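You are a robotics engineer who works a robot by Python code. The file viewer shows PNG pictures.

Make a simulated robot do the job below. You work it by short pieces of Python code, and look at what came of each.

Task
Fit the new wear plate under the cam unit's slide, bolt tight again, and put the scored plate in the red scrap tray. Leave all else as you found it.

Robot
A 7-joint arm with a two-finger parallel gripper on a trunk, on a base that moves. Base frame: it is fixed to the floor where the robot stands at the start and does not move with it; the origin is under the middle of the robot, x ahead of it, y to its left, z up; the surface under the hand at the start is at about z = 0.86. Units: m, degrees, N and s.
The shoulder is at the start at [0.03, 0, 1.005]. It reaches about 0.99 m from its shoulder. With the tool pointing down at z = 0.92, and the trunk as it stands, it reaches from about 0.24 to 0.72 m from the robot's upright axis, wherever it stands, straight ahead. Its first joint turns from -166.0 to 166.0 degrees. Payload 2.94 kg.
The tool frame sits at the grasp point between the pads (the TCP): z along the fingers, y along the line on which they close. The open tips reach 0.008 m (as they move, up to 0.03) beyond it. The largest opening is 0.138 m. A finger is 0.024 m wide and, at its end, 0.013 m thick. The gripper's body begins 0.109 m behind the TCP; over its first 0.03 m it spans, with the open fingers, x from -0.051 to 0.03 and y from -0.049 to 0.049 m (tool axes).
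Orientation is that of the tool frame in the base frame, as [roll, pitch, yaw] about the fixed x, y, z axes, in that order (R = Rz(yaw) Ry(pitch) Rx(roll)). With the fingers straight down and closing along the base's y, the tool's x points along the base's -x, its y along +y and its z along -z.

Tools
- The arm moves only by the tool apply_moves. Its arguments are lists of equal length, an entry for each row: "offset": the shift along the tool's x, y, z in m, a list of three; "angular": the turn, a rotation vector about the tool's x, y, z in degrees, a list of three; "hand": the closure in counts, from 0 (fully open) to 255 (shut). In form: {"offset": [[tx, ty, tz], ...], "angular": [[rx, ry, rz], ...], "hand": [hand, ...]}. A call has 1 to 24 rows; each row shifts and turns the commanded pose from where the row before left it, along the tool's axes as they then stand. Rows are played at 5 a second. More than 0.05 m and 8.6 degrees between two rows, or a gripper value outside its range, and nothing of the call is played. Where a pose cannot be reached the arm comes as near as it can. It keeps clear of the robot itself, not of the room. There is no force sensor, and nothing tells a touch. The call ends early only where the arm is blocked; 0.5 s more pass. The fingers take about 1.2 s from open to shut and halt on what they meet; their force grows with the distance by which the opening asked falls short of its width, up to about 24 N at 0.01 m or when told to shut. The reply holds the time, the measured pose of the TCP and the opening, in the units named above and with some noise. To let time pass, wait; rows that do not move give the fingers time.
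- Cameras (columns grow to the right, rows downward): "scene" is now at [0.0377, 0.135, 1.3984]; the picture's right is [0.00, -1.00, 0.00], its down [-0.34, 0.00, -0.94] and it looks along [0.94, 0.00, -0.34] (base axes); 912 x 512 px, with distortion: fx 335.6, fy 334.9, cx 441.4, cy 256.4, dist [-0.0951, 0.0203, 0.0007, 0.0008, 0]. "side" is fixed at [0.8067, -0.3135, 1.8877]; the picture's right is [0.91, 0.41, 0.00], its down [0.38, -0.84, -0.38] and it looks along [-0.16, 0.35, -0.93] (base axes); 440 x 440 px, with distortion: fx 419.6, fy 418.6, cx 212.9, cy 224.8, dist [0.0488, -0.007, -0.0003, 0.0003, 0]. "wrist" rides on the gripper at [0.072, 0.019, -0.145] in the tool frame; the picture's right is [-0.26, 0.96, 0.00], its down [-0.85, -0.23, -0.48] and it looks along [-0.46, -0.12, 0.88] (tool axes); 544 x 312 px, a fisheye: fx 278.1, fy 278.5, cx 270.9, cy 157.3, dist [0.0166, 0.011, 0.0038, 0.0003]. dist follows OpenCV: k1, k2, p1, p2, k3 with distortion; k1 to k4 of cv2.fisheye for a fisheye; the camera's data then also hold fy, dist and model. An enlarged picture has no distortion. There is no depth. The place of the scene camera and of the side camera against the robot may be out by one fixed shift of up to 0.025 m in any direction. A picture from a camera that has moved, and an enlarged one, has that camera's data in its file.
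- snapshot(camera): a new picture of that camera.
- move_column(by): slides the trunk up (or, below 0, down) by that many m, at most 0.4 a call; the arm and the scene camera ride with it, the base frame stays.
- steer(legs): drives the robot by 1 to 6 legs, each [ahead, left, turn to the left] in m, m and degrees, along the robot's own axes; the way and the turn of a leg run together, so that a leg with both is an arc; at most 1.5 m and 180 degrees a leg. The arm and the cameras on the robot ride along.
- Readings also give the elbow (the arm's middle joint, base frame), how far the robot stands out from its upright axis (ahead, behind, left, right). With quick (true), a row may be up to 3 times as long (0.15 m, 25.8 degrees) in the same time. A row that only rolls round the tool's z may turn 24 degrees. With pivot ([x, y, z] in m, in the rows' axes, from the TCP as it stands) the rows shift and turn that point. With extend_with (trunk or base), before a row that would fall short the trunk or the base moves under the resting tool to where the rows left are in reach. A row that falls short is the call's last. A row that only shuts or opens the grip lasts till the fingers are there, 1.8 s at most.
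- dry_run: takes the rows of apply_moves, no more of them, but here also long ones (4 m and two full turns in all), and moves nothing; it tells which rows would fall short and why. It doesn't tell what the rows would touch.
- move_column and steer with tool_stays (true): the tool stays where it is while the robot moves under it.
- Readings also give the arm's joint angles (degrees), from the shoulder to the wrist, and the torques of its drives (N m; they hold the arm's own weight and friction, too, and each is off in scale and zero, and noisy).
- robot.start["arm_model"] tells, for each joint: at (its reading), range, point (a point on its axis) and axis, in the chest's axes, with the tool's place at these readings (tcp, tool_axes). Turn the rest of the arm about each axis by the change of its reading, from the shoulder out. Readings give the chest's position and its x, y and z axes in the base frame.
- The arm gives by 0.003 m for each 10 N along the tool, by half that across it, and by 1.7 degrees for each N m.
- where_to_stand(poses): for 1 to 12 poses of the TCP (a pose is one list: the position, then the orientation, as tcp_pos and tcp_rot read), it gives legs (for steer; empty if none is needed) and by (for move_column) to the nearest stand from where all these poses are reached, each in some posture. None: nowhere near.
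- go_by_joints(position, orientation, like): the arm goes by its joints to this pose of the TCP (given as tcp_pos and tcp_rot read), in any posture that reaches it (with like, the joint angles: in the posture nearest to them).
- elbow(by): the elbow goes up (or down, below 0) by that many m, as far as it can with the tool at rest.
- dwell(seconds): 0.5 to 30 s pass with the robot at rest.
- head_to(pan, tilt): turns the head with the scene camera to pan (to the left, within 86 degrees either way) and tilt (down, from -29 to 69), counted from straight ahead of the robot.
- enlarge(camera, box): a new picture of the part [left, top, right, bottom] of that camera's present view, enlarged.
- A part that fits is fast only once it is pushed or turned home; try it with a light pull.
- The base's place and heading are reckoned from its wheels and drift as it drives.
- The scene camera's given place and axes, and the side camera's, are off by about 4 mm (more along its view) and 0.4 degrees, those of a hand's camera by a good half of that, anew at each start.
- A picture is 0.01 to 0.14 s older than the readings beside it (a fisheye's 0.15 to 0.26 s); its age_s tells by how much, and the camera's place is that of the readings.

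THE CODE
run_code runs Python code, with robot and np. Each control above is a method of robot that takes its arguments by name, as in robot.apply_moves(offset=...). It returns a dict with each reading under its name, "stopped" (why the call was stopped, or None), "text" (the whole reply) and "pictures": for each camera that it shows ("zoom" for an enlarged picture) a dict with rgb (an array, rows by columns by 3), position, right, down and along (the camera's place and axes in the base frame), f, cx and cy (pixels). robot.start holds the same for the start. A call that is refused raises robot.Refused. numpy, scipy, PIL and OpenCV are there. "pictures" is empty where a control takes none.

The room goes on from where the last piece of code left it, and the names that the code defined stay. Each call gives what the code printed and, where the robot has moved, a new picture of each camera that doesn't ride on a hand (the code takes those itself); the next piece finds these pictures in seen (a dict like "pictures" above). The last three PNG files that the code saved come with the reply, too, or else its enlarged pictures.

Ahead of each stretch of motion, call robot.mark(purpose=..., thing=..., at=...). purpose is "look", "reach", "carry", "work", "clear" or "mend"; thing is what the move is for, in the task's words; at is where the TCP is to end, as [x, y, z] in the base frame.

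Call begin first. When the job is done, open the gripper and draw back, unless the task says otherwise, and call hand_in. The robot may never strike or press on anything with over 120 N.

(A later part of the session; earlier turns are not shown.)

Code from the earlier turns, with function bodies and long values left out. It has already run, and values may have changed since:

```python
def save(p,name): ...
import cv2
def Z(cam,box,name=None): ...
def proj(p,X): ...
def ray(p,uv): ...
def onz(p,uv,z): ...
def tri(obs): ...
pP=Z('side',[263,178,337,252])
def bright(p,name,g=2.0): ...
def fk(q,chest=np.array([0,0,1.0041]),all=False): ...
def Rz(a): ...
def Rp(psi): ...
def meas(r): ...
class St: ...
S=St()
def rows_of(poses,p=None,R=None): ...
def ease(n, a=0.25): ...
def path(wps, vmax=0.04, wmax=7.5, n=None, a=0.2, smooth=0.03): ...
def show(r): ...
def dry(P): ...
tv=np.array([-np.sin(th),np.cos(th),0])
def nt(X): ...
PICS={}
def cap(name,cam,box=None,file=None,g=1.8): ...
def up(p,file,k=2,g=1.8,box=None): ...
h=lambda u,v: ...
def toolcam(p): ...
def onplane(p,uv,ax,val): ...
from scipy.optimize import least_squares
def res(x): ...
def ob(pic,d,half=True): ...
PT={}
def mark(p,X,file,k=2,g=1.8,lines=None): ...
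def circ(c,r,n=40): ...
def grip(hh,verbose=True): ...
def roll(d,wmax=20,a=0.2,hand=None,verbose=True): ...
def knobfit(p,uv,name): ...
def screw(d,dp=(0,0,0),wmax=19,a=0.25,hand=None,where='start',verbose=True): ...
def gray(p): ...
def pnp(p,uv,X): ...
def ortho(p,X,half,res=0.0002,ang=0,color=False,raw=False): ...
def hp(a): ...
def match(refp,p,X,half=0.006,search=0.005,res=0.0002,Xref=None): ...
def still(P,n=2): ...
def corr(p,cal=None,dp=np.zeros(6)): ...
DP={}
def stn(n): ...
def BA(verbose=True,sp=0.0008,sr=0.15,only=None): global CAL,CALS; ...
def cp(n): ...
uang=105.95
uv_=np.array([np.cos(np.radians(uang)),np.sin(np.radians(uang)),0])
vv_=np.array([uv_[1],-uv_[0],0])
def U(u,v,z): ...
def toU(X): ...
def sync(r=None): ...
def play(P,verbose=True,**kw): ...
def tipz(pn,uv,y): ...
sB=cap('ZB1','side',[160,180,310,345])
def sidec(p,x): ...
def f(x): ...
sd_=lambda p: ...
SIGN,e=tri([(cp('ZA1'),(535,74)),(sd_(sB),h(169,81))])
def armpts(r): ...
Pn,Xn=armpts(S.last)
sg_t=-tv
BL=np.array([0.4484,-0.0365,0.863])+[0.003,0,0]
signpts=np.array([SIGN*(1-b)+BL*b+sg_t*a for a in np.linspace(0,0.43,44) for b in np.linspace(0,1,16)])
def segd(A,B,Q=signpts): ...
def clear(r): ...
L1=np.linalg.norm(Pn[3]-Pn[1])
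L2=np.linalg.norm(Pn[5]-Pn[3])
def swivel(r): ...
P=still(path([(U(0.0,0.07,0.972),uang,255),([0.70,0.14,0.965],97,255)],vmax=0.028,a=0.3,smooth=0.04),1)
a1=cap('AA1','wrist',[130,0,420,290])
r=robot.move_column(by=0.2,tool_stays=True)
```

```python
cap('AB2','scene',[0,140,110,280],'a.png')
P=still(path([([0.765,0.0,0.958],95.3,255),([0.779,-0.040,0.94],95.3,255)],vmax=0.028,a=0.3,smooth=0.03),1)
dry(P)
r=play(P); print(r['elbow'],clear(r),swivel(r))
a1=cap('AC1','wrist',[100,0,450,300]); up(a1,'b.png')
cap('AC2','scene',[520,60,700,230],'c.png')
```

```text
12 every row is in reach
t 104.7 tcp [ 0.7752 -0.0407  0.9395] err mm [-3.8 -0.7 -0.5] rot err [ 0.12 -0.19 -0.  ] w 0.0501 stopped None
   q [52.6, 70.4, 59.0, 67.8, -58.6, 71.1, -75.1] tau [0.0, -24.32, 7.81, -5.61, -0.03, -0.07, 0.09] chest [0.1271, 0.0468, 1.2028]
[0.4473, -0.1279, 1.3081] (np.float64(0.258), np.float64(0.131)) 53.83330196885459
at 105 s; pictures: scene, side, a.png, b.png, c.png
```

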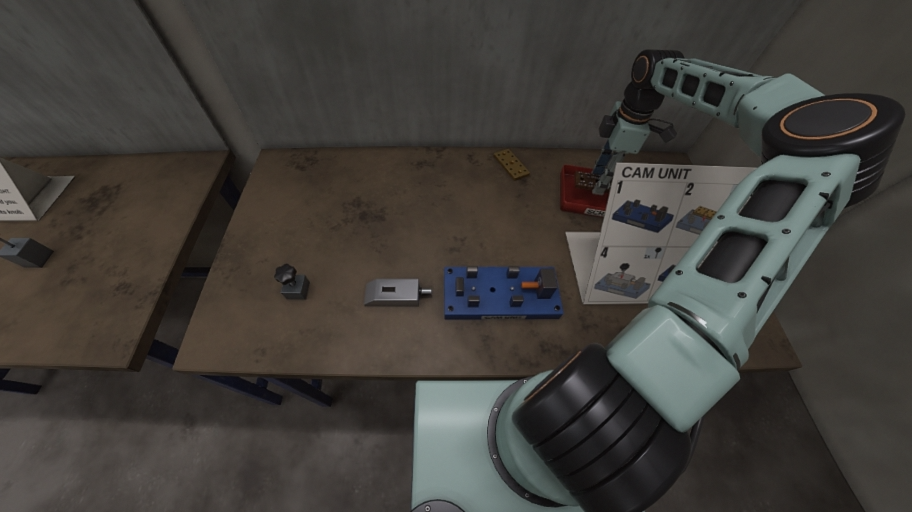

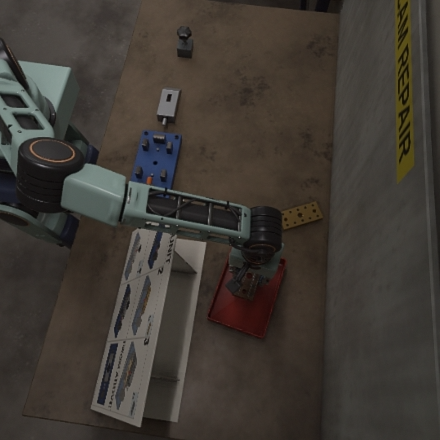

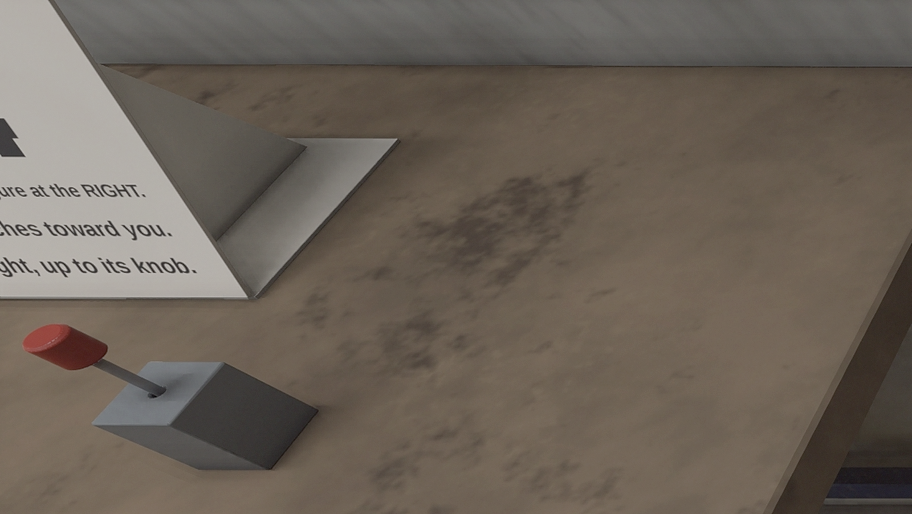

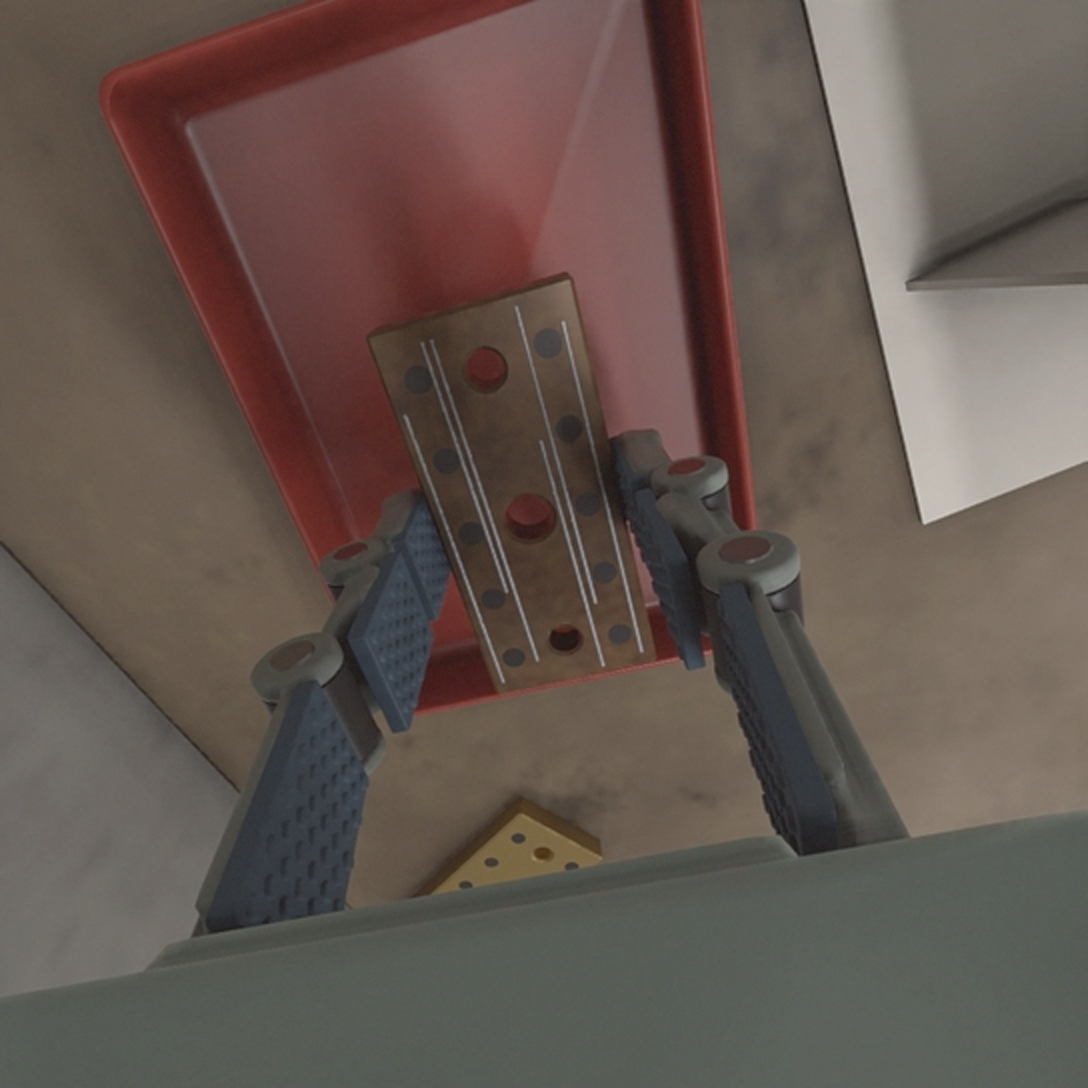

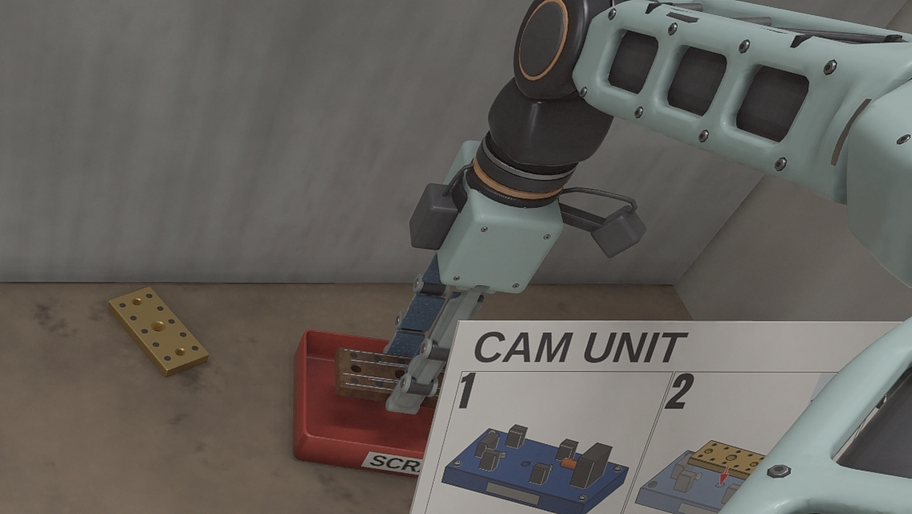

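```python
q=cp('AC1'); Rm=a1['tR']; 
rim=onz(q,[h(420,712),h(708,650),h(103,100),h(742,430),h(250,430)],0.895); print((rim-a1['tp'])@Rm)
print('floor corner',tri([(q,h(188,122)),(sd_(sB),h(578,828))]))
m=(rim-a1['tp'])@Rm
assert m[0,0]<-0.064 and m[1,0]<-0.064
r=play(still(path([(S.p+[0.002,0,-0.0435],95.3,255)],vmax=0.012,a=0.35),1)); print(r['elbow'],clear(r),swivel(r))
a1=cap('AD1','wrist',[100,0,450,300]); up(a1,'b.png')
```

```text
[[-0.0768 -0.0637  0.0449]
 [-0.0771  0.0419  0.0445]
 [ 0.1169 -0.0733  0.0446]
 [-0.0021  0.0623  0.0443]
 [ 0.0357 -0.0759  0.0447]]
floor corner (array([ 0.8555, -0.1472,  0.8623]), [0.0015853047430247438, 0.0015853047430248574])
t 106.9 tcp [ 0.7794 -0.0404  0.8961] err mm [-1.6 -0.4 -0.4] rot err [ 0.12 -0.19 -0.  ] w 0.0501 stopped None
   q [51.2, 73.9, 56.3, 66.7, -59.8, 67.6, -74.9] tau [-0.69, -24.66, 7.83, -5.3, 0.02, -0.02, 0.09] chest [0.1272, 0.0468, 1.2028]
[0.4592, -0.1293, 1.2848] (np.float64(0.235), np.float64(0.099)) 53.158196407668655
at 107 s; pictures: scene, side, b.png
```

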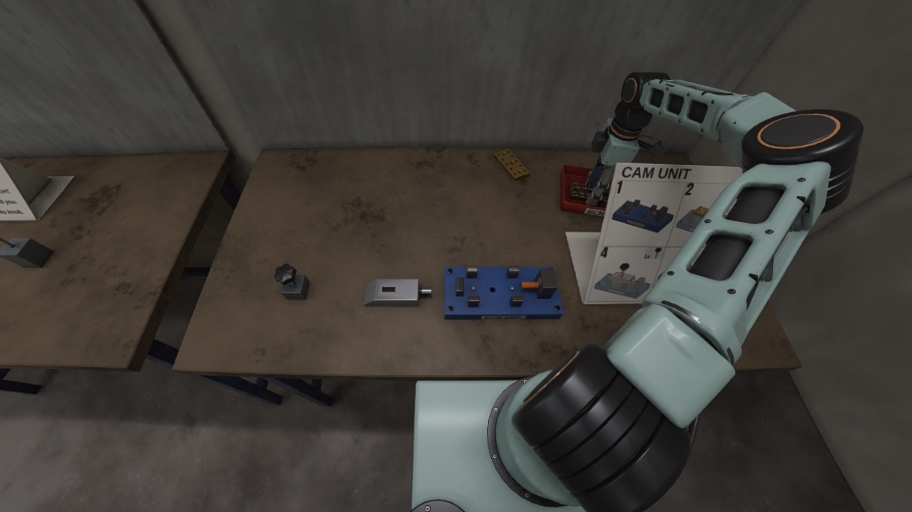

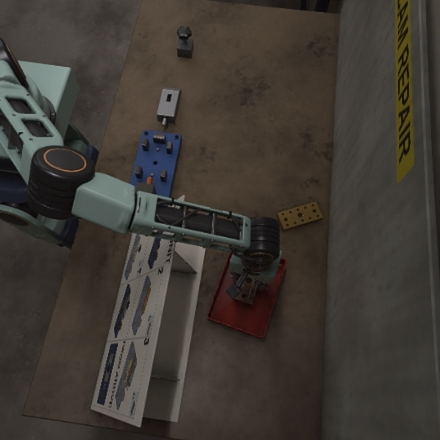

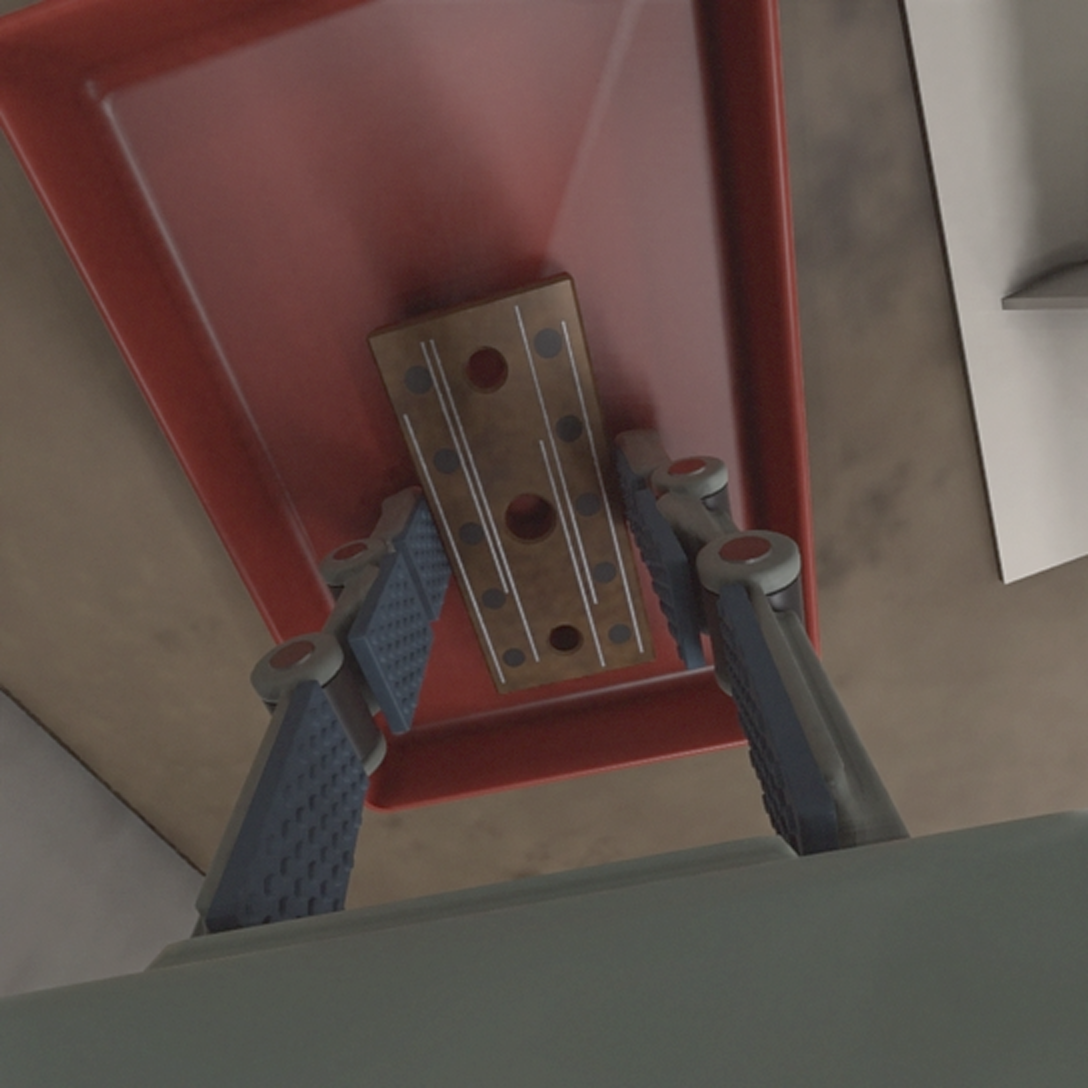

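```python
NP={}
for n,x,y,z in [('c',(125,602),(157,326),(220,218)),('n',(186,513),(180,351),(130,247)),('f',(69,683),(137,302),(309,193))]:
    X,e=tri([(cp('AA1'),h(*x)),(cp('AC2'),y),(sd_(pP),z)]); NP[n]=X; print(n,X,np.round(e,4),onz(cp('AA1'),[h(*x)],0.8755))
d=NP['f']-NP['n']; print(np.degrees(np.arctan2(d[1],d[0])),np.linalg.norm(d),nt(NP['c']))
print('wall',nt(onz(cp('AD1'),[h(2,690),h(200,872)],0.863)),nt(onz(cp('AA1'),[h(2,720),h(155,885)],0.863)),nt(onz(cp('AC2'),[(50,283),(350,284)],0.863)))
cap('AD2','side',[220,190,340,320],'a.png')
```

```text
c [0.8349 0.1799 0.8719] [0.0009 0.0012 0.0009] [[0.8337 0.1782 0.8755]]
n [0.8041 0.1516 0.8732] [0.0013 0.0005 0.001 ] [[0.8044 0.1516 0.8755]]
f [0.8659 0.2069 0.8712] [0.0009 0.0028 0.0019] [[0.8637 0.2053 0.8755]]
41.8202743370116 0.08291732278281454 [[ 0.8517 -0.0631  0.8719]]
wall [[ 0.9257 -0.2736  0.863 ]
 [ 0.9261 -0.1709  0.863 ]] [[ 0.9299 -0.0397  0.863 ]
 [ 0.9299  0.0521  0.863 ]] [[ 0.9245  0.0389  0.863 ]
 [ 0.922  -0.2776  0.863 ]]
at 107 s; pictures: a.png
```

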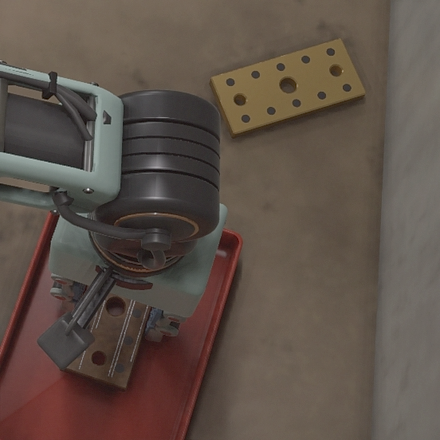

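```python
r=play([(S.p+[0,0,-0.002],95.3,255)]*2+[(S.p+[0,0,-0.002],95.3,135)])
robot.mark(purpose="reach",thing="new wear plate",at=[0.834,0.179,0.891])
P=still(path([(S.p+[0,0,0.06],95.3,135),([0.81,0.11,0.96],55,125),([0.834,0.179,0.93],41.9,125)],vmax=0.035,wmax=7,a=0.25,smooth=0.02))
dry(P)
r=play(P); print(r['elbow'],clear(r),swivel(r))
a1=cap('AE1','wrist',[150,0,400,250]); up(a1,'b.png')
cap('AE2','scene',[450,60,630,230],'c.png')
cap('AE3','side',[195,165,375,345],'a.png')
```

```text
t 108.4 tcp [ 0.7791 -0.0399  0.8933] err mm [-1.9  0.1 -1.2] rot err [ 0.12 -0.19 -0.  ] w 0.0651 stopped None
   q [51.0, 74.1, 56.1, 66.3, -59.8, 67.5, -75.1] tau [-0.72, -21.62, 6.7, -4.77, 0.04, -0.01, 0.0] chest [0.1267, 0.0468, 1.2028]
15 every row is in reach
t 111.5 tcp [0.8329 0.1771 0.9308] err mm [-1.1 -1.9  0.8] rot err [-0.  -0.   0.1] w 0.0699 stopped None
   q [20.9, 77.1, 50.4, 41.2, -50.6, 76.0, -15.5] tau [0.2, -24.59, 4.51, -5.5, 0.04, -0.03, 0.02] chest [0.1262, 0.0451, 1.2064]
[0.5141, 0.0493, 1.2667] (np.float64(0.173), np.float64(0.151)) 48.635461883027745
at 112 s; pictures: scene, side, b.png, c.png, a.png
```

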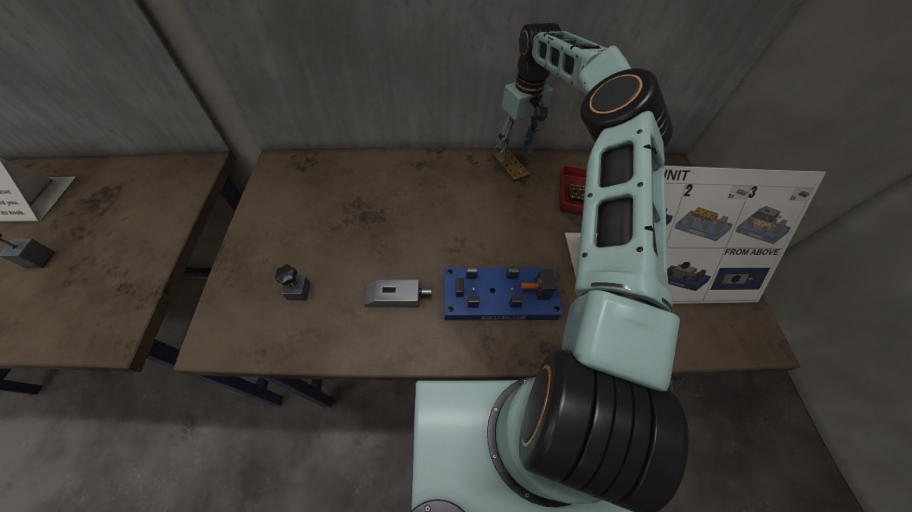

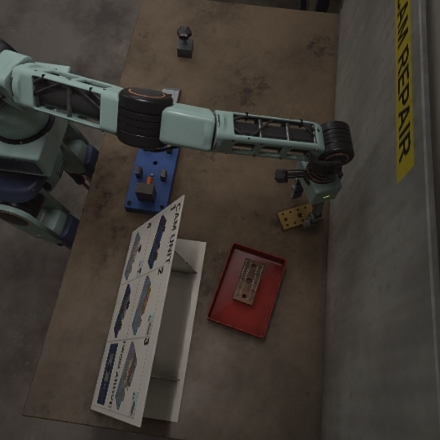

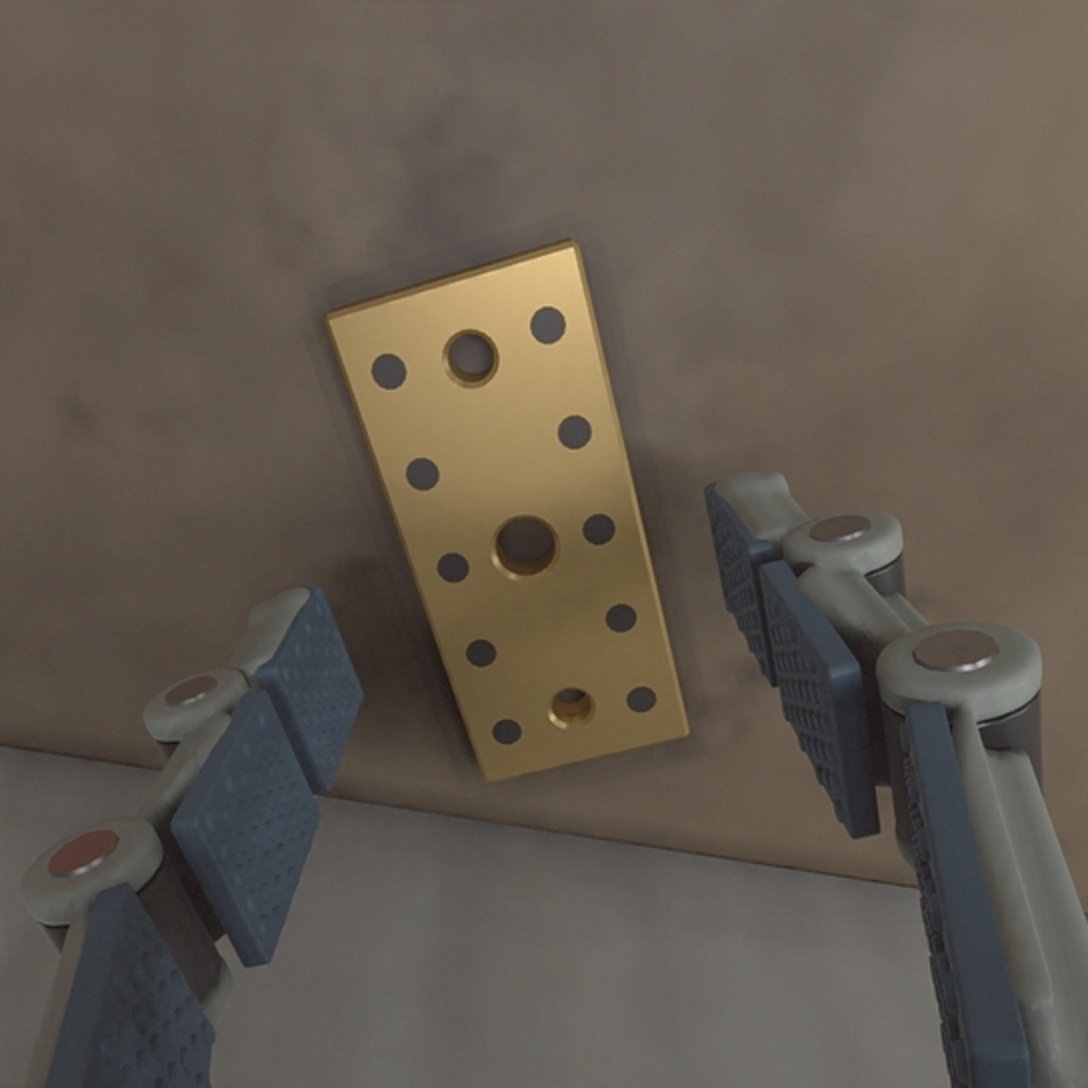

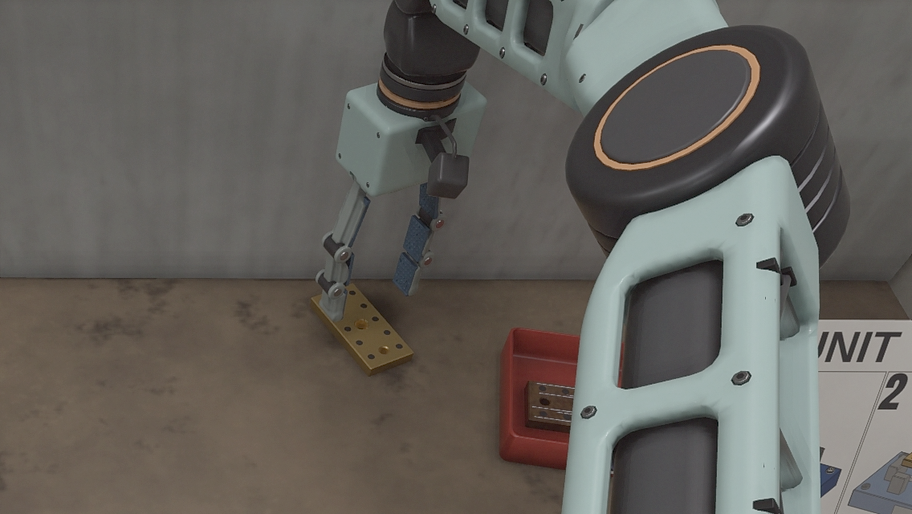

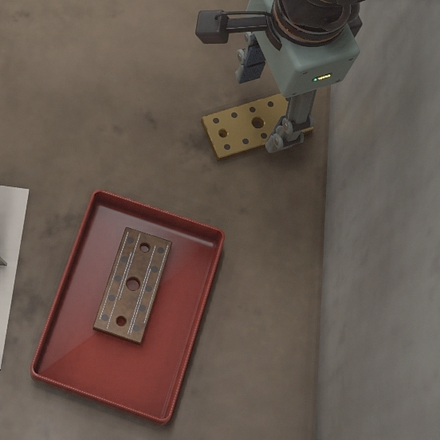

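```python
oldX=[(398,337),(429,432),(456,519),(482,599),(506,671),(545,294),(570,394),(592,484),(612,566),(630,642),(474,325),(525,500),(566,647)]
M=toU(onz(cp('X1'),[h(*q) for q in oldX],0.9027)); M-=M.mean(0); print(M)
MOD=np.array([[u,v,0] for v in (0.0165,-0.0165) for u in np.linspace(-0.0418,0.0418,5)]+[[-0.0398,0,0],[0,0,0],[0.0398,0,0]])
MOD[:5,1]=abs(M[:10,1]).mean(); MOD[5:10,1]=-abs(M[:10,1]).mean(); k=(M[:10,0]@MOD[:10,0])/(MOD[:10,0]@MOD[:10,0]); MOD[:10,0]*=k; print(MOD-M)
def fitplate(q,uv,x0,tilt=False,idx=None):
    # pose of the plate's top face: x,y,z,azimuth of its long axis,(pitch,roll)
    def X(x):
        a=np.radians(x[3]); u=np.array([np.cos(a),np.sin(a),0]); v=np.array([u[1],-u[0],0])
        Y=x[:3]+MOD[:,:1]*u+MOD[:,1:2]*v
        if tilt: Y[:,2]+=MOD[:,0]*np.radians(x[4])+MOD[:,1]*np.radians(x[5])
        return Y if idx is None else Y[idx]
    o=least_squares(lambda x:(proj(q,X(x))-uv).ravel(),list(x0)+([0,0] if tilt else []),x_scale=[.001]*3+[1]*(3 if tilt else 1))
    return o.x,np.abs(o.fun).max()
newAE=np.array([h(*q) for q in [(389,371),(422,473),(453,567),(481,652),(507,731),(548,325),(574,432),(599,529),(621,617),(641,699),(471,358),(525,547),(572,708)]])
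x,e=fitplate(cp('AE1'),newAE,[0.834,0.179,0.875,42]); print(x,e,'rel',x[:3]-a1['tp'])
oldY=np.array([h(*q) for q in [(386,355),(423,458),(454,550),(483,633),(509,708),(552,309),(578,417),(602,513),(623,600),(642,678),(472,343),(528,531),(573,685)]])
xo,e=fitplate(cp('Y1'),oldY,[0.425,0.155,0.9,106]); print(xo,e,'in tool',PICS['Y1']['tR'].T@(xo[:3]-PICS['Y1']['tp']))
```

```text
[[-0.0418  0.016   0.    ]
 [-0.021   0.0159  0.    ]
 [-0.      0.0162  0.    ]
 [ 0.0211  0.0162  0.    ]
 [ 0.042   0.0161  0.    ]
 [-0.0419 -0.0159  0.    ]
 [-0.0208 -0.016   0.    ]
 [ 0.0001 -0.016   0.    ]
 [ 0.021  -0.016   0.    ]
 [ 0.0421 -0.0158  0.    ]
 [-0.0399 -0.0001  0.    ]
 [-0.0002 -0.0004  0.    ]
 [ 0.0393 -0.0002  0.    ]]
[[-0.0001  0.0001 -0.    ]
 [-0.      0.0001 -0.    ]
 [ 0.     -0.0002 -0.    ]
 [-0.0002 -0.0002 -0.    ]
 [-0.     -0.0001 -0.    ]
 [-0.     -0.0001 -0.    ]
 [-0.0002  0.     -0.    ]
 [-0.0001 -0.     -0.    ]
 [-0.     -0.0001 -0.    ]
 [-0.0002 -0.0002 -0.    ]
 [ 0.0001  0.0001 -0.    ]
 [ 0.0002  0.0004 -0.    ]
 [ 0.0005  0.0002 -0.    ]]
[ 0.8343  0.1815  0.8729 42.1785] 0.5384950862615199 rel [ 0.0014  0.0044 -0.0579]
[  0.426    0.1549   0.9032 105.9238] 0.48914614604569806 in tool [-0.0012 -0.0006  0.0162]
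at 112 s; pictures: none, as the robot has not moved
```

```python
r=play(path([(S.p+[0.0014,0.0044,-0.02],42.1,130),(S.p+[0.0014,0.0044,-0.0420],42.1,135)],vmax=0.012,a=0.3,smooth=0.005))
assert abs(r['tcp_pos'][2]-0.8887)<0.0025
r=grip(255)
a1=cap('AF1','wrist',[130,0,420,290]); up(a1,'b.png')
```

```text
t 113.3 tcp [0.8347 0.1823 0.889 ] err mm [-0.7 -1.1  1. ] rot err [ 0.07  0.07 -0.3 ] w 0.0648 stopped None
   q [19.5, 81.7, 50.9, 38.0, -52.8, 74.4, -15.9] tau [-0.26, -24.53, 4.42, -5.11, 0.05, -0.01, 0.08] chest [0.1267, 0.046, 1.2049]
t 114.4 tcp [0.8356 0.1826 0.8895] err mm [ 0.2 -0.8  1.5] rot err [ 0.   0.  -0.3] w 0.05 stopped None
   q [19.5, 81.6, 50.8, 38.0, -52.8, 74.4, -15.9] tau [-2.13, -22.23, 4.95, -4.85, 0.7, 0.32, 0.0] chest [0.1266, 0.0458, 1.2049]
at 114 s; pictures: scene, side, b.png
```

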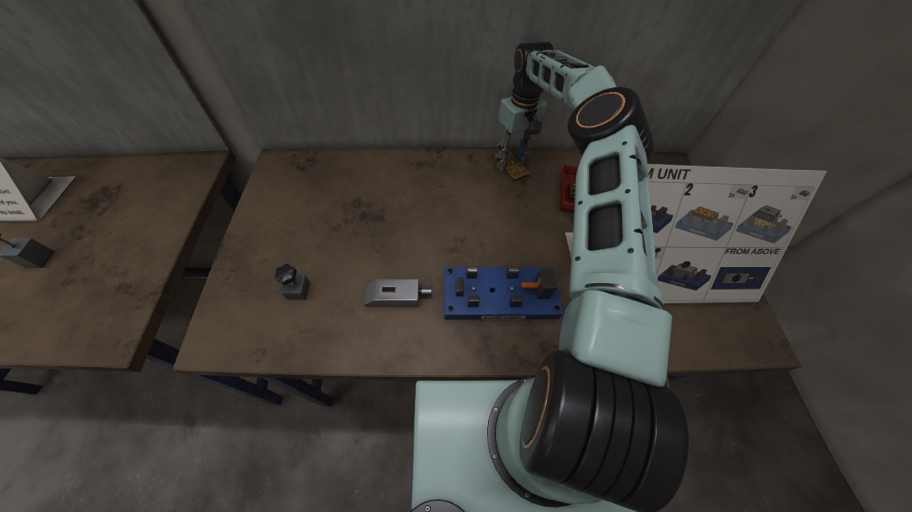

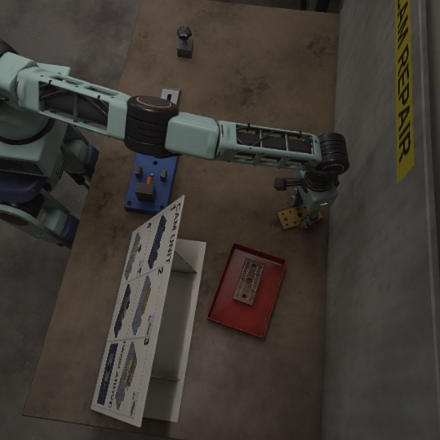

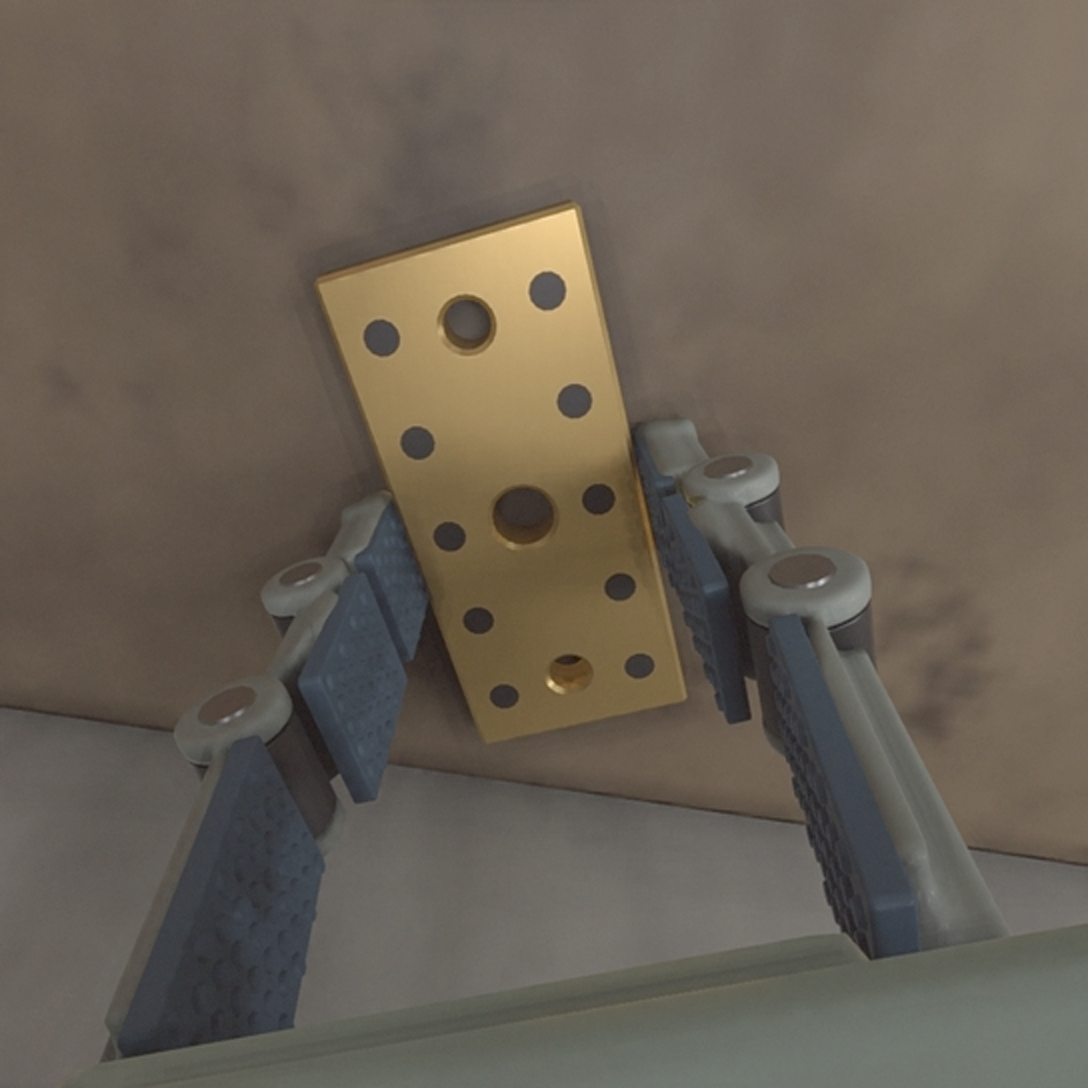

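```python
robot.mark(purpose="carry",thing="new wear plate, onto the dowels",at=U(0,0,0.9195).tolist())
P=still(path([(S.p+[-0.004,0,0.035],43,255),([0.76,0.185,0.955],62,255),([0.62,0.19,0.965],95,255)],vmax=0.026,wmax=6,a=0.3,smooth=0.02),1)
dry(P)
r=play(P); print(r['elbow'],clear(r),swivel(r))
a1=cap('AG1','wrist',[130,0,420,290]); up(a1,'b.png')
```

```text
16 every row is in reach
t 118.0 tcp [0.6192 0.1901 0.9656] err mm [-0.8  0.1  0.6] rot err [ 0.1   0.01 -0.1 ] w 0.05 stopped None
   q [44.9, 56.2, 64.7, 105.5, -59.4, 60.5, -34.7] tau [0.0, -17.24, 8.51, -5.46, -0.03, 0.02, 0.03] chest [0.127, 0.0462, 1.2054]
[0.4407, -0.0706, 1.3945] (np.float64(0.319), np.float64(0.197)) 48.81825166505214
at 118 s; pictures: scene, side, b.png
```

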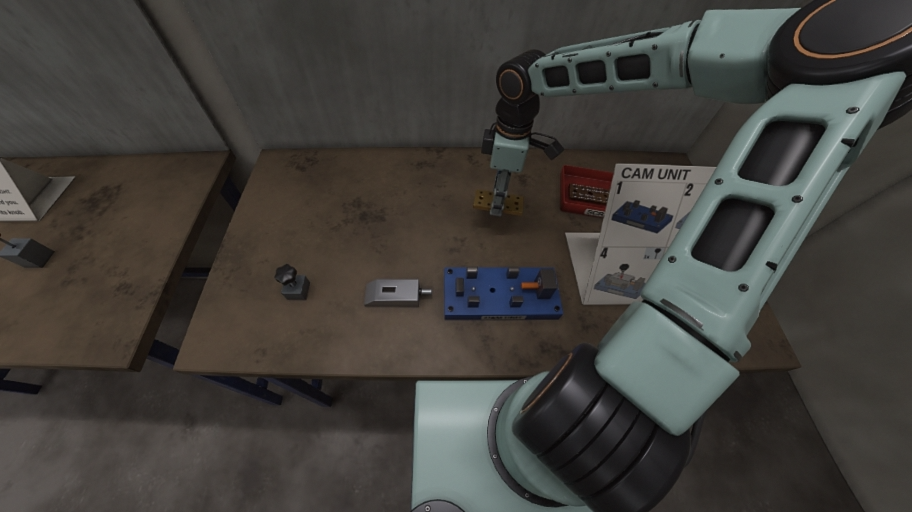

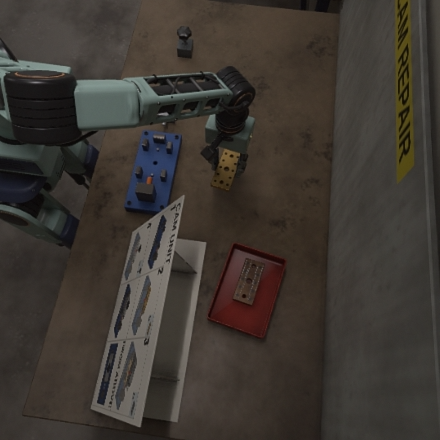

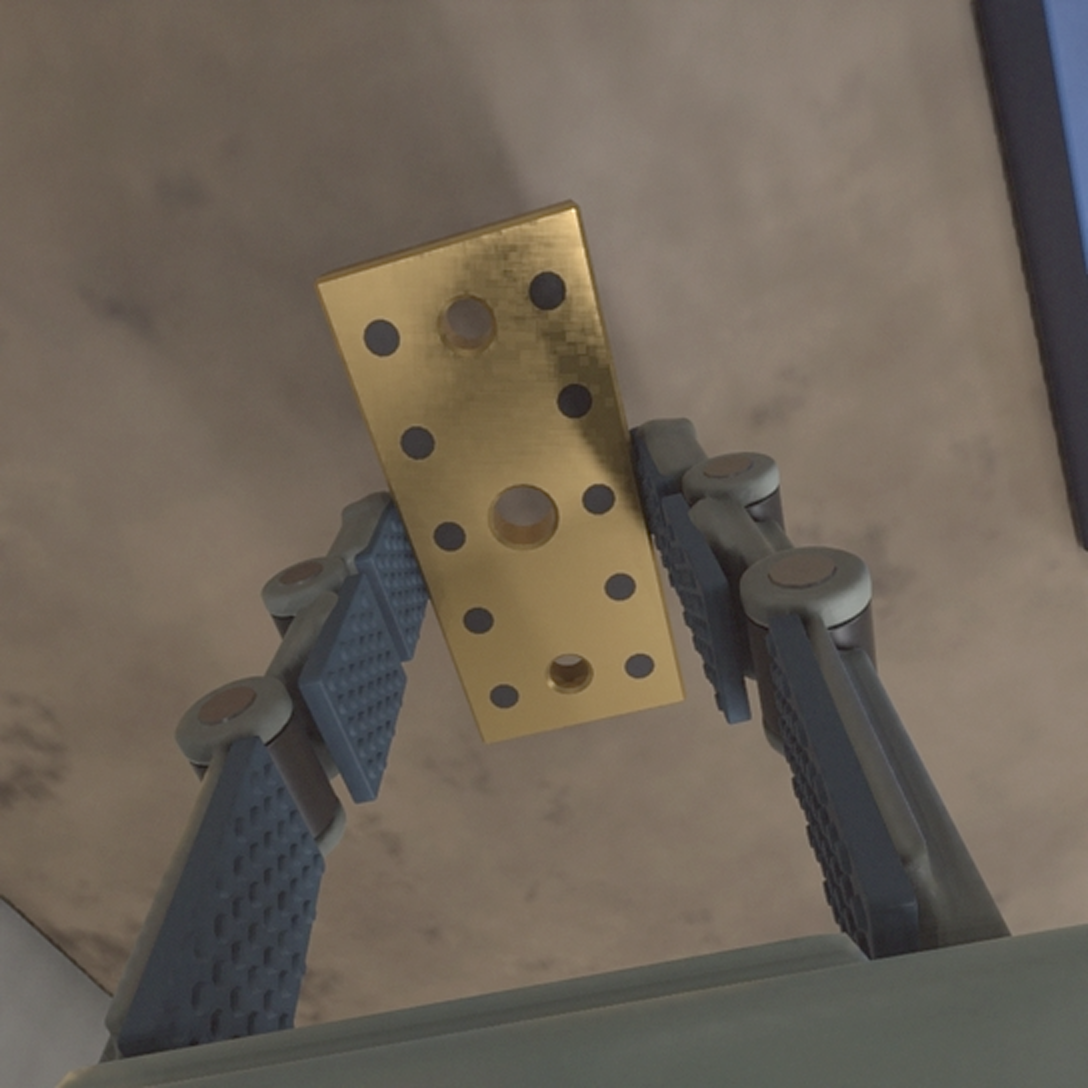

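```python
newAG=np.array([h(*q) for q in [(381,338),(417,442),(449,536),(478,620),(504,695),(547,290),(574,400),(598,498),(619,586),(639,665),(467,324),(523,516),(569,673)]])
def intool(pn,uv,tilt=False):
    p=toolcam(corr(PICS[pn])); F=np.diag([-1.,1,-1])
    for k in ('position','right','down','along'): p[k]=F@p[k]
    return fitplate(p,uv,[0,0,-0.016,0],tilt)
print('old',intool('Y1',oldY),intool('Y1',oldY,True)); print('new',intool('AG1',newAG),intool('AG1',newAG,True))
xn,_=intool('AG1',newAG)
r=robot.move_column(by=-0.2,tool_stays=True); S.last=r; show(r); print(r['elbow'],clear(r),swivel(r),r['robot x, y, heading'])
SEAT=np.array([*PT['hc'][:2],0])
tgt=SEAT-Rz(uang)@np.array([xn[0],xn[1],0])+[0,0,0.96]; print(tgt)
P=still(path([(tgt+0.05*vv_+[0,0,0.006],uang,255),(tgt,uang,255)],vmax=0.026,wmax=6,a=0.35,smooth=0.02))
r=play(P); print(r['elbow'],clear(r),swivel(r))
a1=cap('AH1','wrist',[130,0,420,290]); up(a1,'b.png')
cap('AH2','scene',[455,170,585,272],'c.png')
```

```text
old (array([ 0.0011, -0.0006, -0.0162,  0.0219]), np.float64(0.5078759053457702)) (array([ 0.0013, -0.0006, -0.0165,  0.0765,  0.445 , -0.2942]), np.float64(0.6044503740154141))
new (array([-0.0034, -0.0002, -0.0169,  0.0492]), np.float64(0.6825204130265377)) (array([-0.0033, -0.0002, -0.0172,  0.0751,  0.2998, -0.0256]), np.float64(0.6796406792191192))
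t 121.5 tcp [0.6195 0.1891 0.9652] err mm [-0.5 -0.9  0.2] rot err [ 0.1   0.01 -0.1 ] w 0.05 stopped None
   q [51.4, 42.9, 80.8, 93.6, -42.7, 81.1, -44.9] tau [-0.45, -13.95, 7.29, -7.24, -0.01, -0.05, 0.09] chest [0.127, 0.0458, 1.0074]
[0.3806, -0.0627, 1.2678] (np.float64(0.273), np.float64(0.172)) 48.096092789574385 [0.1285, 0.0476, 15.8]
[0.4238 0.1581 0.96  ]
t 124.3 tcp [0.4251 0.1585 0.9599] err mm [ 1.3  0.4 -0.1] rot err [-0.06  0.19  0.15] w 0.05 stopped None
   q [87.1, 39.9, 118.2, 129.2, -35.5, 75.6, -42.3] tau [-0.78, -5.52, 5.45, -8.81, 0.08, 0.11, 0.05] chest [0.1278, 0.0458, 1.0054]
[0.2564, -0.1437, 1.2903] (np.float64(0.339), np.float64(0.256)) 45.881107189135555
at 124 s; pictures: scene, side, b.png, c.png
```

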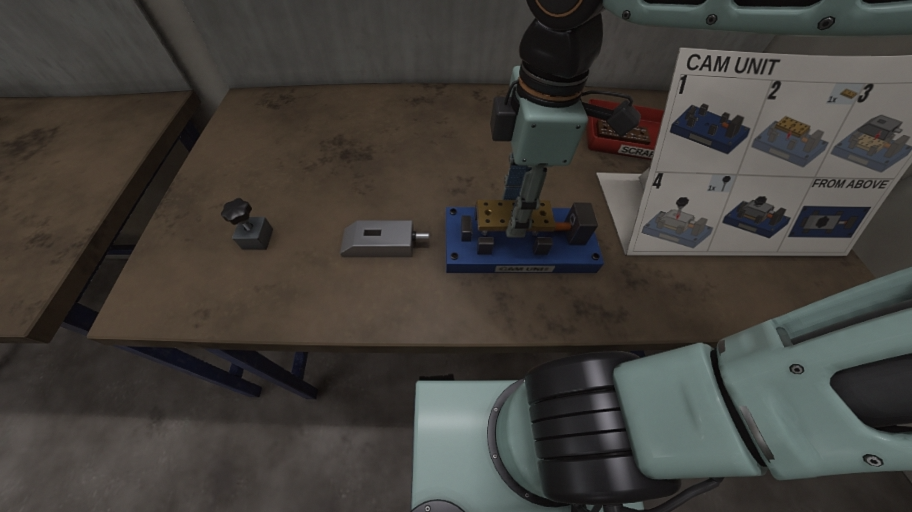

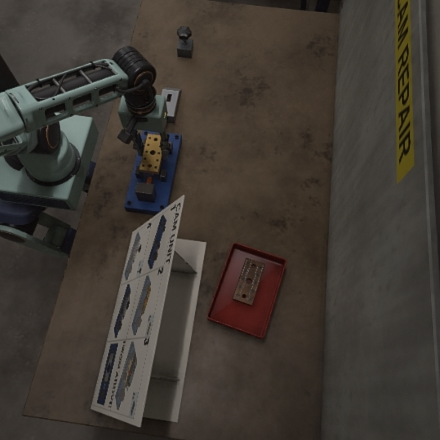

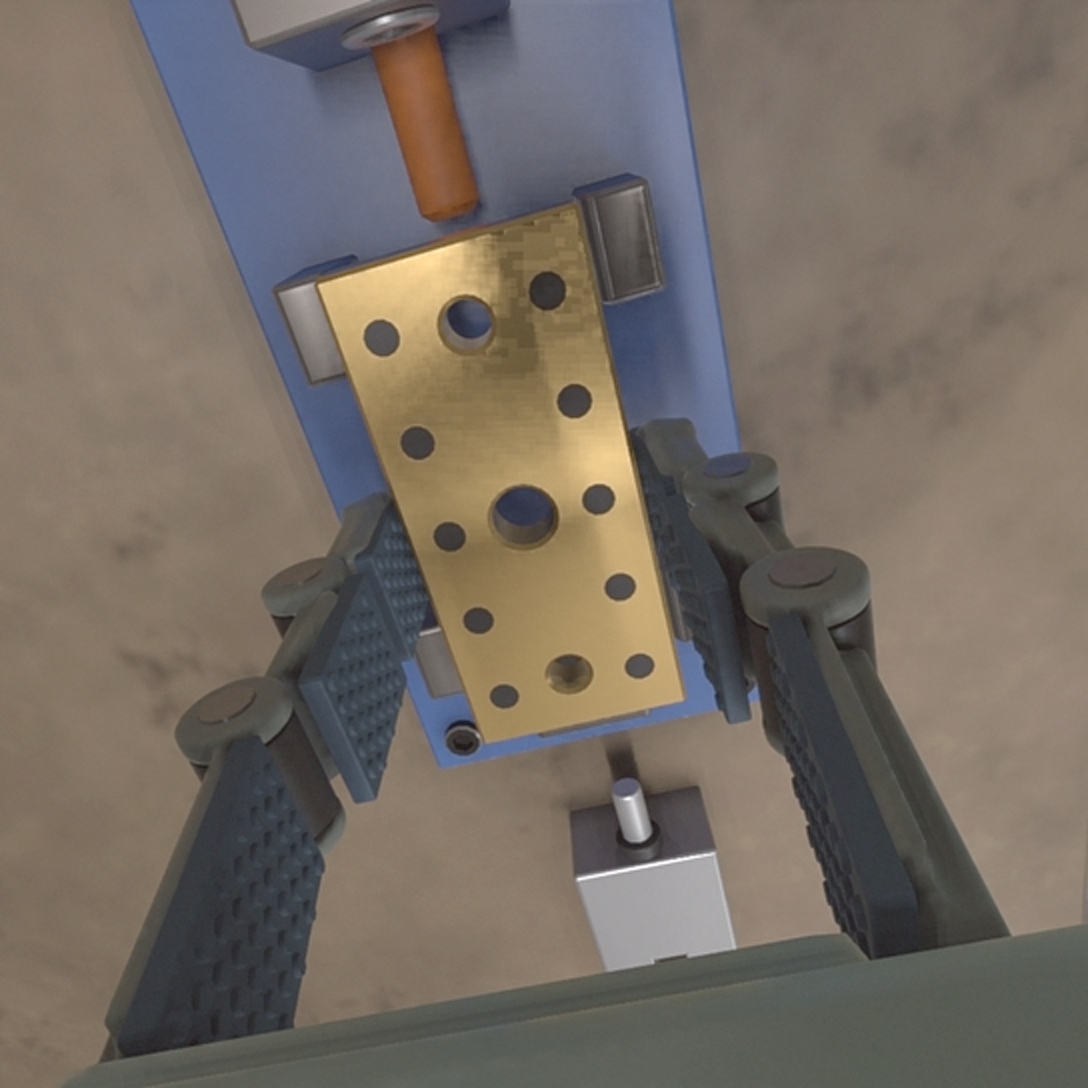

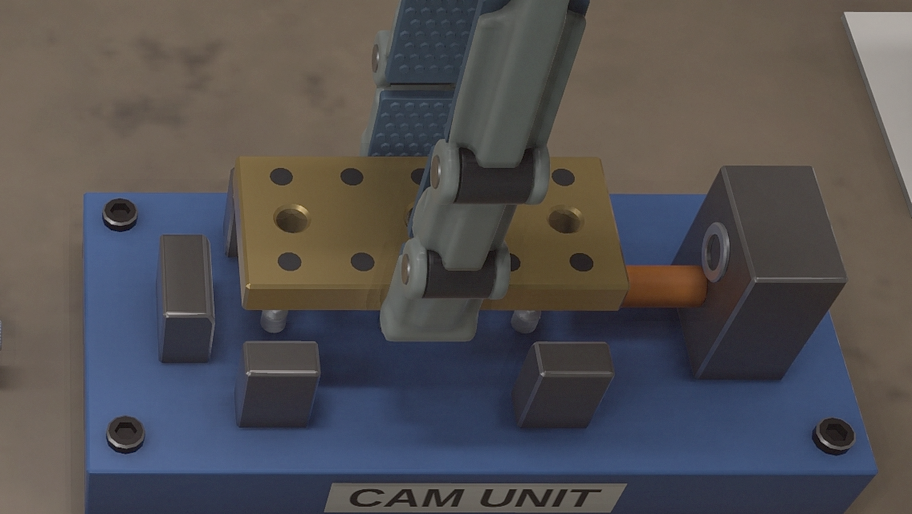

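```python
refq=cp('X1'); refraw={**refq,'cam':'fixed'}
def ortho(p,X,half,res=0.0002,color=False):
    n=int(round(half/res)); g=np.arange(-n,n+1)*res
    Ug,Vg=np.meshgrid(g,-g)
    W=np.c_[X[0]+Ug.ravel(),X[1]+Vg.ravel(),np.full(Ug.size,X[2])]
    q=corr(p) if p.get('cam')=='wrist' else p
    uv=proj(q,W).astype(np.float32).reshape(2*n+1,2*n+1,2)
    im=np.asarray(p['rgb']).astype(np.float32)
    if not color: im=im.mean(2)
    return cv2.remap(im,uv[...,0],uv[...,1],cv2.INTER_CUBIC)
FEAT={k:onz(refq,[h(*uv)],z)[0] for k,(uv,z) in {'gnr1':((659,208),0.920),'gnr2':((678,322),0.920),'gfr1':((253,327),0.920),'gfr2':((293,428),0.920),'blk':((226,66),0.9425),'fl':((460,809),0.894),'nl':((758,744),0.894),'bfl':((433,842),0.890),'gfl2':((424,766),0.920),'gnl2':((746,695),0.920),'org':((443,250),0.909)}.items()}
def locate(pn,keys,th=0.7,half=0.004):
    p=PICS[pn]; Ms={k:match(refraw,p,FEAT[k],half=half,search=0.004) for k in keys}
    ok=[k for k in keys if Ms[k][1]>th]; uv=np.array([Ms[k][0] for k in ok]); X=np.array([FEAT[k] for k in ok])
    f=lambda x: np.r_[(proj(corr(p,None,x),X)-uv).ravel()/0.5,x[:3]/0.002,x[3:]/np.radians(0.15)]
    o=least_squares(f,np.zeros(6),x_scale=0.001); DP[stn(pn)]=o.x
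    print(pn,{k:round(float(Ms[k][1]),2) for k in keys},'res',np.round(o.fun[:-6]*0.5,1),'dp',np.round(o.x[:3]*1000,1),np.round(np.degrees(o.x[3:]),2))
    return cp(pn)
qq=locate('AH1',['gnr1','gnr2','gfr1','gfr2','blk','fl','bfl','org'])
xs,_=fitplate(refq,np.array([h(*q) for q in oldX]),[0.425,0.155,0.9,106]); print('seat',xs)
xp,_=fitplate(qq,newAG,[0.425,0.155,0.94,106]); print('new',xp); d=xs[:3]-xp[:3]; print('du,dv,dz mm',d@uv_*1000,d@vv_*1000,d[2]*1000,'dyaw',xs[3]-xp[3])
qq=locate('Z1',['gnr1','gnr2','gfr1','gfr2','blk','bfl','org']); print('old lifted',fitplate(qq,oldY,[0.425,0.155,0.94,106]))
```

```text
AH1 {'gnr1': 0.97, 'gnr2': 0.72, 'gfr1': 0.98, 'gfr2': 0.93, 'blk': 0.96, 'fl': 0.97, 'bfl': 0.87, 'org': 0.77} res [-1.   1.3 -0.9  1.2 -0.2  1.2 -0.1  1.3 -0.1  1.7 -0.3  0.5 -0.3  0.6  2.9 -8.1] dp [ 1.7 -0.2 -0.2] [-0.16 -0.01 -0.1 ]
seat [  0.4252   0.1553   0.9025 105.8709]
new [  0.4251   0.1549   0.9437 105.9602]
du,dv,dz mm 0.3515331268423475 0.25042553919919025 -41.21686339321751 dyaw -0.08931493391023082
Z1 {'gnr1': 0.96, 'gnr2': 0.72, 'gfr1': 0.99, 'gfr2': 0.93, 'blk': 0.99, 'bfl': 0.86, 'org': 0.85} res [ 0.9  1.5  0.9  1.6  1.   0.9  0.8  1.   1.6  1.4  0.1  0.9 -6.  -7.7] dp [ 0.5 -0.3  0.2] [-0.17 -0.25 -0.  ]
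old lifted (array([  0.4253,   0.1549,   0.951 , 106.0682]), np.float64(0.5612043250251872))
at 124 s; pictures: none, as the robot has not moved
```

```python
qq=locate('AH1',['gnr1','gnr2','gfr1','gfr2','blk','fl','bfl'])
xp,_=fitplate(qq,newAG,[0.425,0.155,0.94,106]); d=xs[:3]-xp[:3]; print('du,dv,dz mm',d@uv_*1000,d@vv_*1000,d[2]*1000,'dyaw',xs[3]-xp[3])
assert np.linalg.norm(d[:2])<0.003
# stop with the plate's underside about 1 mm above the dowels' tops
r=play(still(path([(S.p+[d[0],d[1],-0.012],S.psi+xs[3]-xp[3],255),(S.p+[d[0],d[1],d[2]+0.012],S.psi+xs[3]-xp[3],255)],vmax=0.009,a=0.35,smooth=0.004)))
a1=cap('AI1','wrist',[130,0,420,290]); up(a1,'b.png')
cap('AI2','scene',[455,170,585,272],'c.png')
qq=locate('AI1',['gnr1','gnr2','gfr1','gfr2','blk','fl','bfl','gfl2'])
xp,_=fitplate(qq,newAG,[0.425,0.155,0.92,106]); d=xs[:3]-xp[:3]; print('du,dv,dz mm',d@uv_*1000,d@vv_*1000,d[2]*1000,'dyaw',xs[3]-xp[3])
```

```text
AH1 {'gnr1': 0.97, 'gnr2': 0.72, 'gfr1': 0.98, 'gfr2': 0.93, 'blk': 0.96, 'fl': 0.97, 'bfl': 0.87} res [-0.1 -0.  -0.1  0.2 -0.  -0.   0.1  0.3  0.1 -0.2 -0.  -0.1 -0.1 -0.1] dp [ 1.8 -0.1 -0.7] [-0.03 -0.05 -0.06]
du,dv,dz mm 0.00321431943531698 -0.06379739669755127 -40.979978114760286 dyaw -0.12396744296670192
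t 125.8 tcp [0.4242 0.1569 0.932 ] err mm [ 0.4 -1.1  1. ] rot err [-0.12  0.07  0.17] w 0.05 stopped None
   q [85.8, 39.6, 114.3, 132.6, -37.9, 70.9, -41.3] tau [-0.27, -5.54, 5.93, -8.12, 0.2, 0.28, -0.02] chest [0.1278, 0.0458, 1.0054]
AI1 {'gnr1': 0.9, 'gnr2': 0.69, 'gfr1': 0.96, 'gfr2': 0.85, 'blk': 0.41, 'fl': 0.98, 'bfl': 0.82, 'gfl2': 0.91} res [ 0.1  0.1 -0.  -0.1 -0.1  0.1 -0.  -0.1  0.1 -0.  -0.  -0.1] dp [ 1.  -0.5 -0.5] [-0.06 -0.01 -0.03]
du,dv,dz mm 0.9791480949105182 0.8417260820298762 -11.221318387976797 dyaw -0.06283506970703456
at 126 s; pictures: scene, side, b.png, c.png
```

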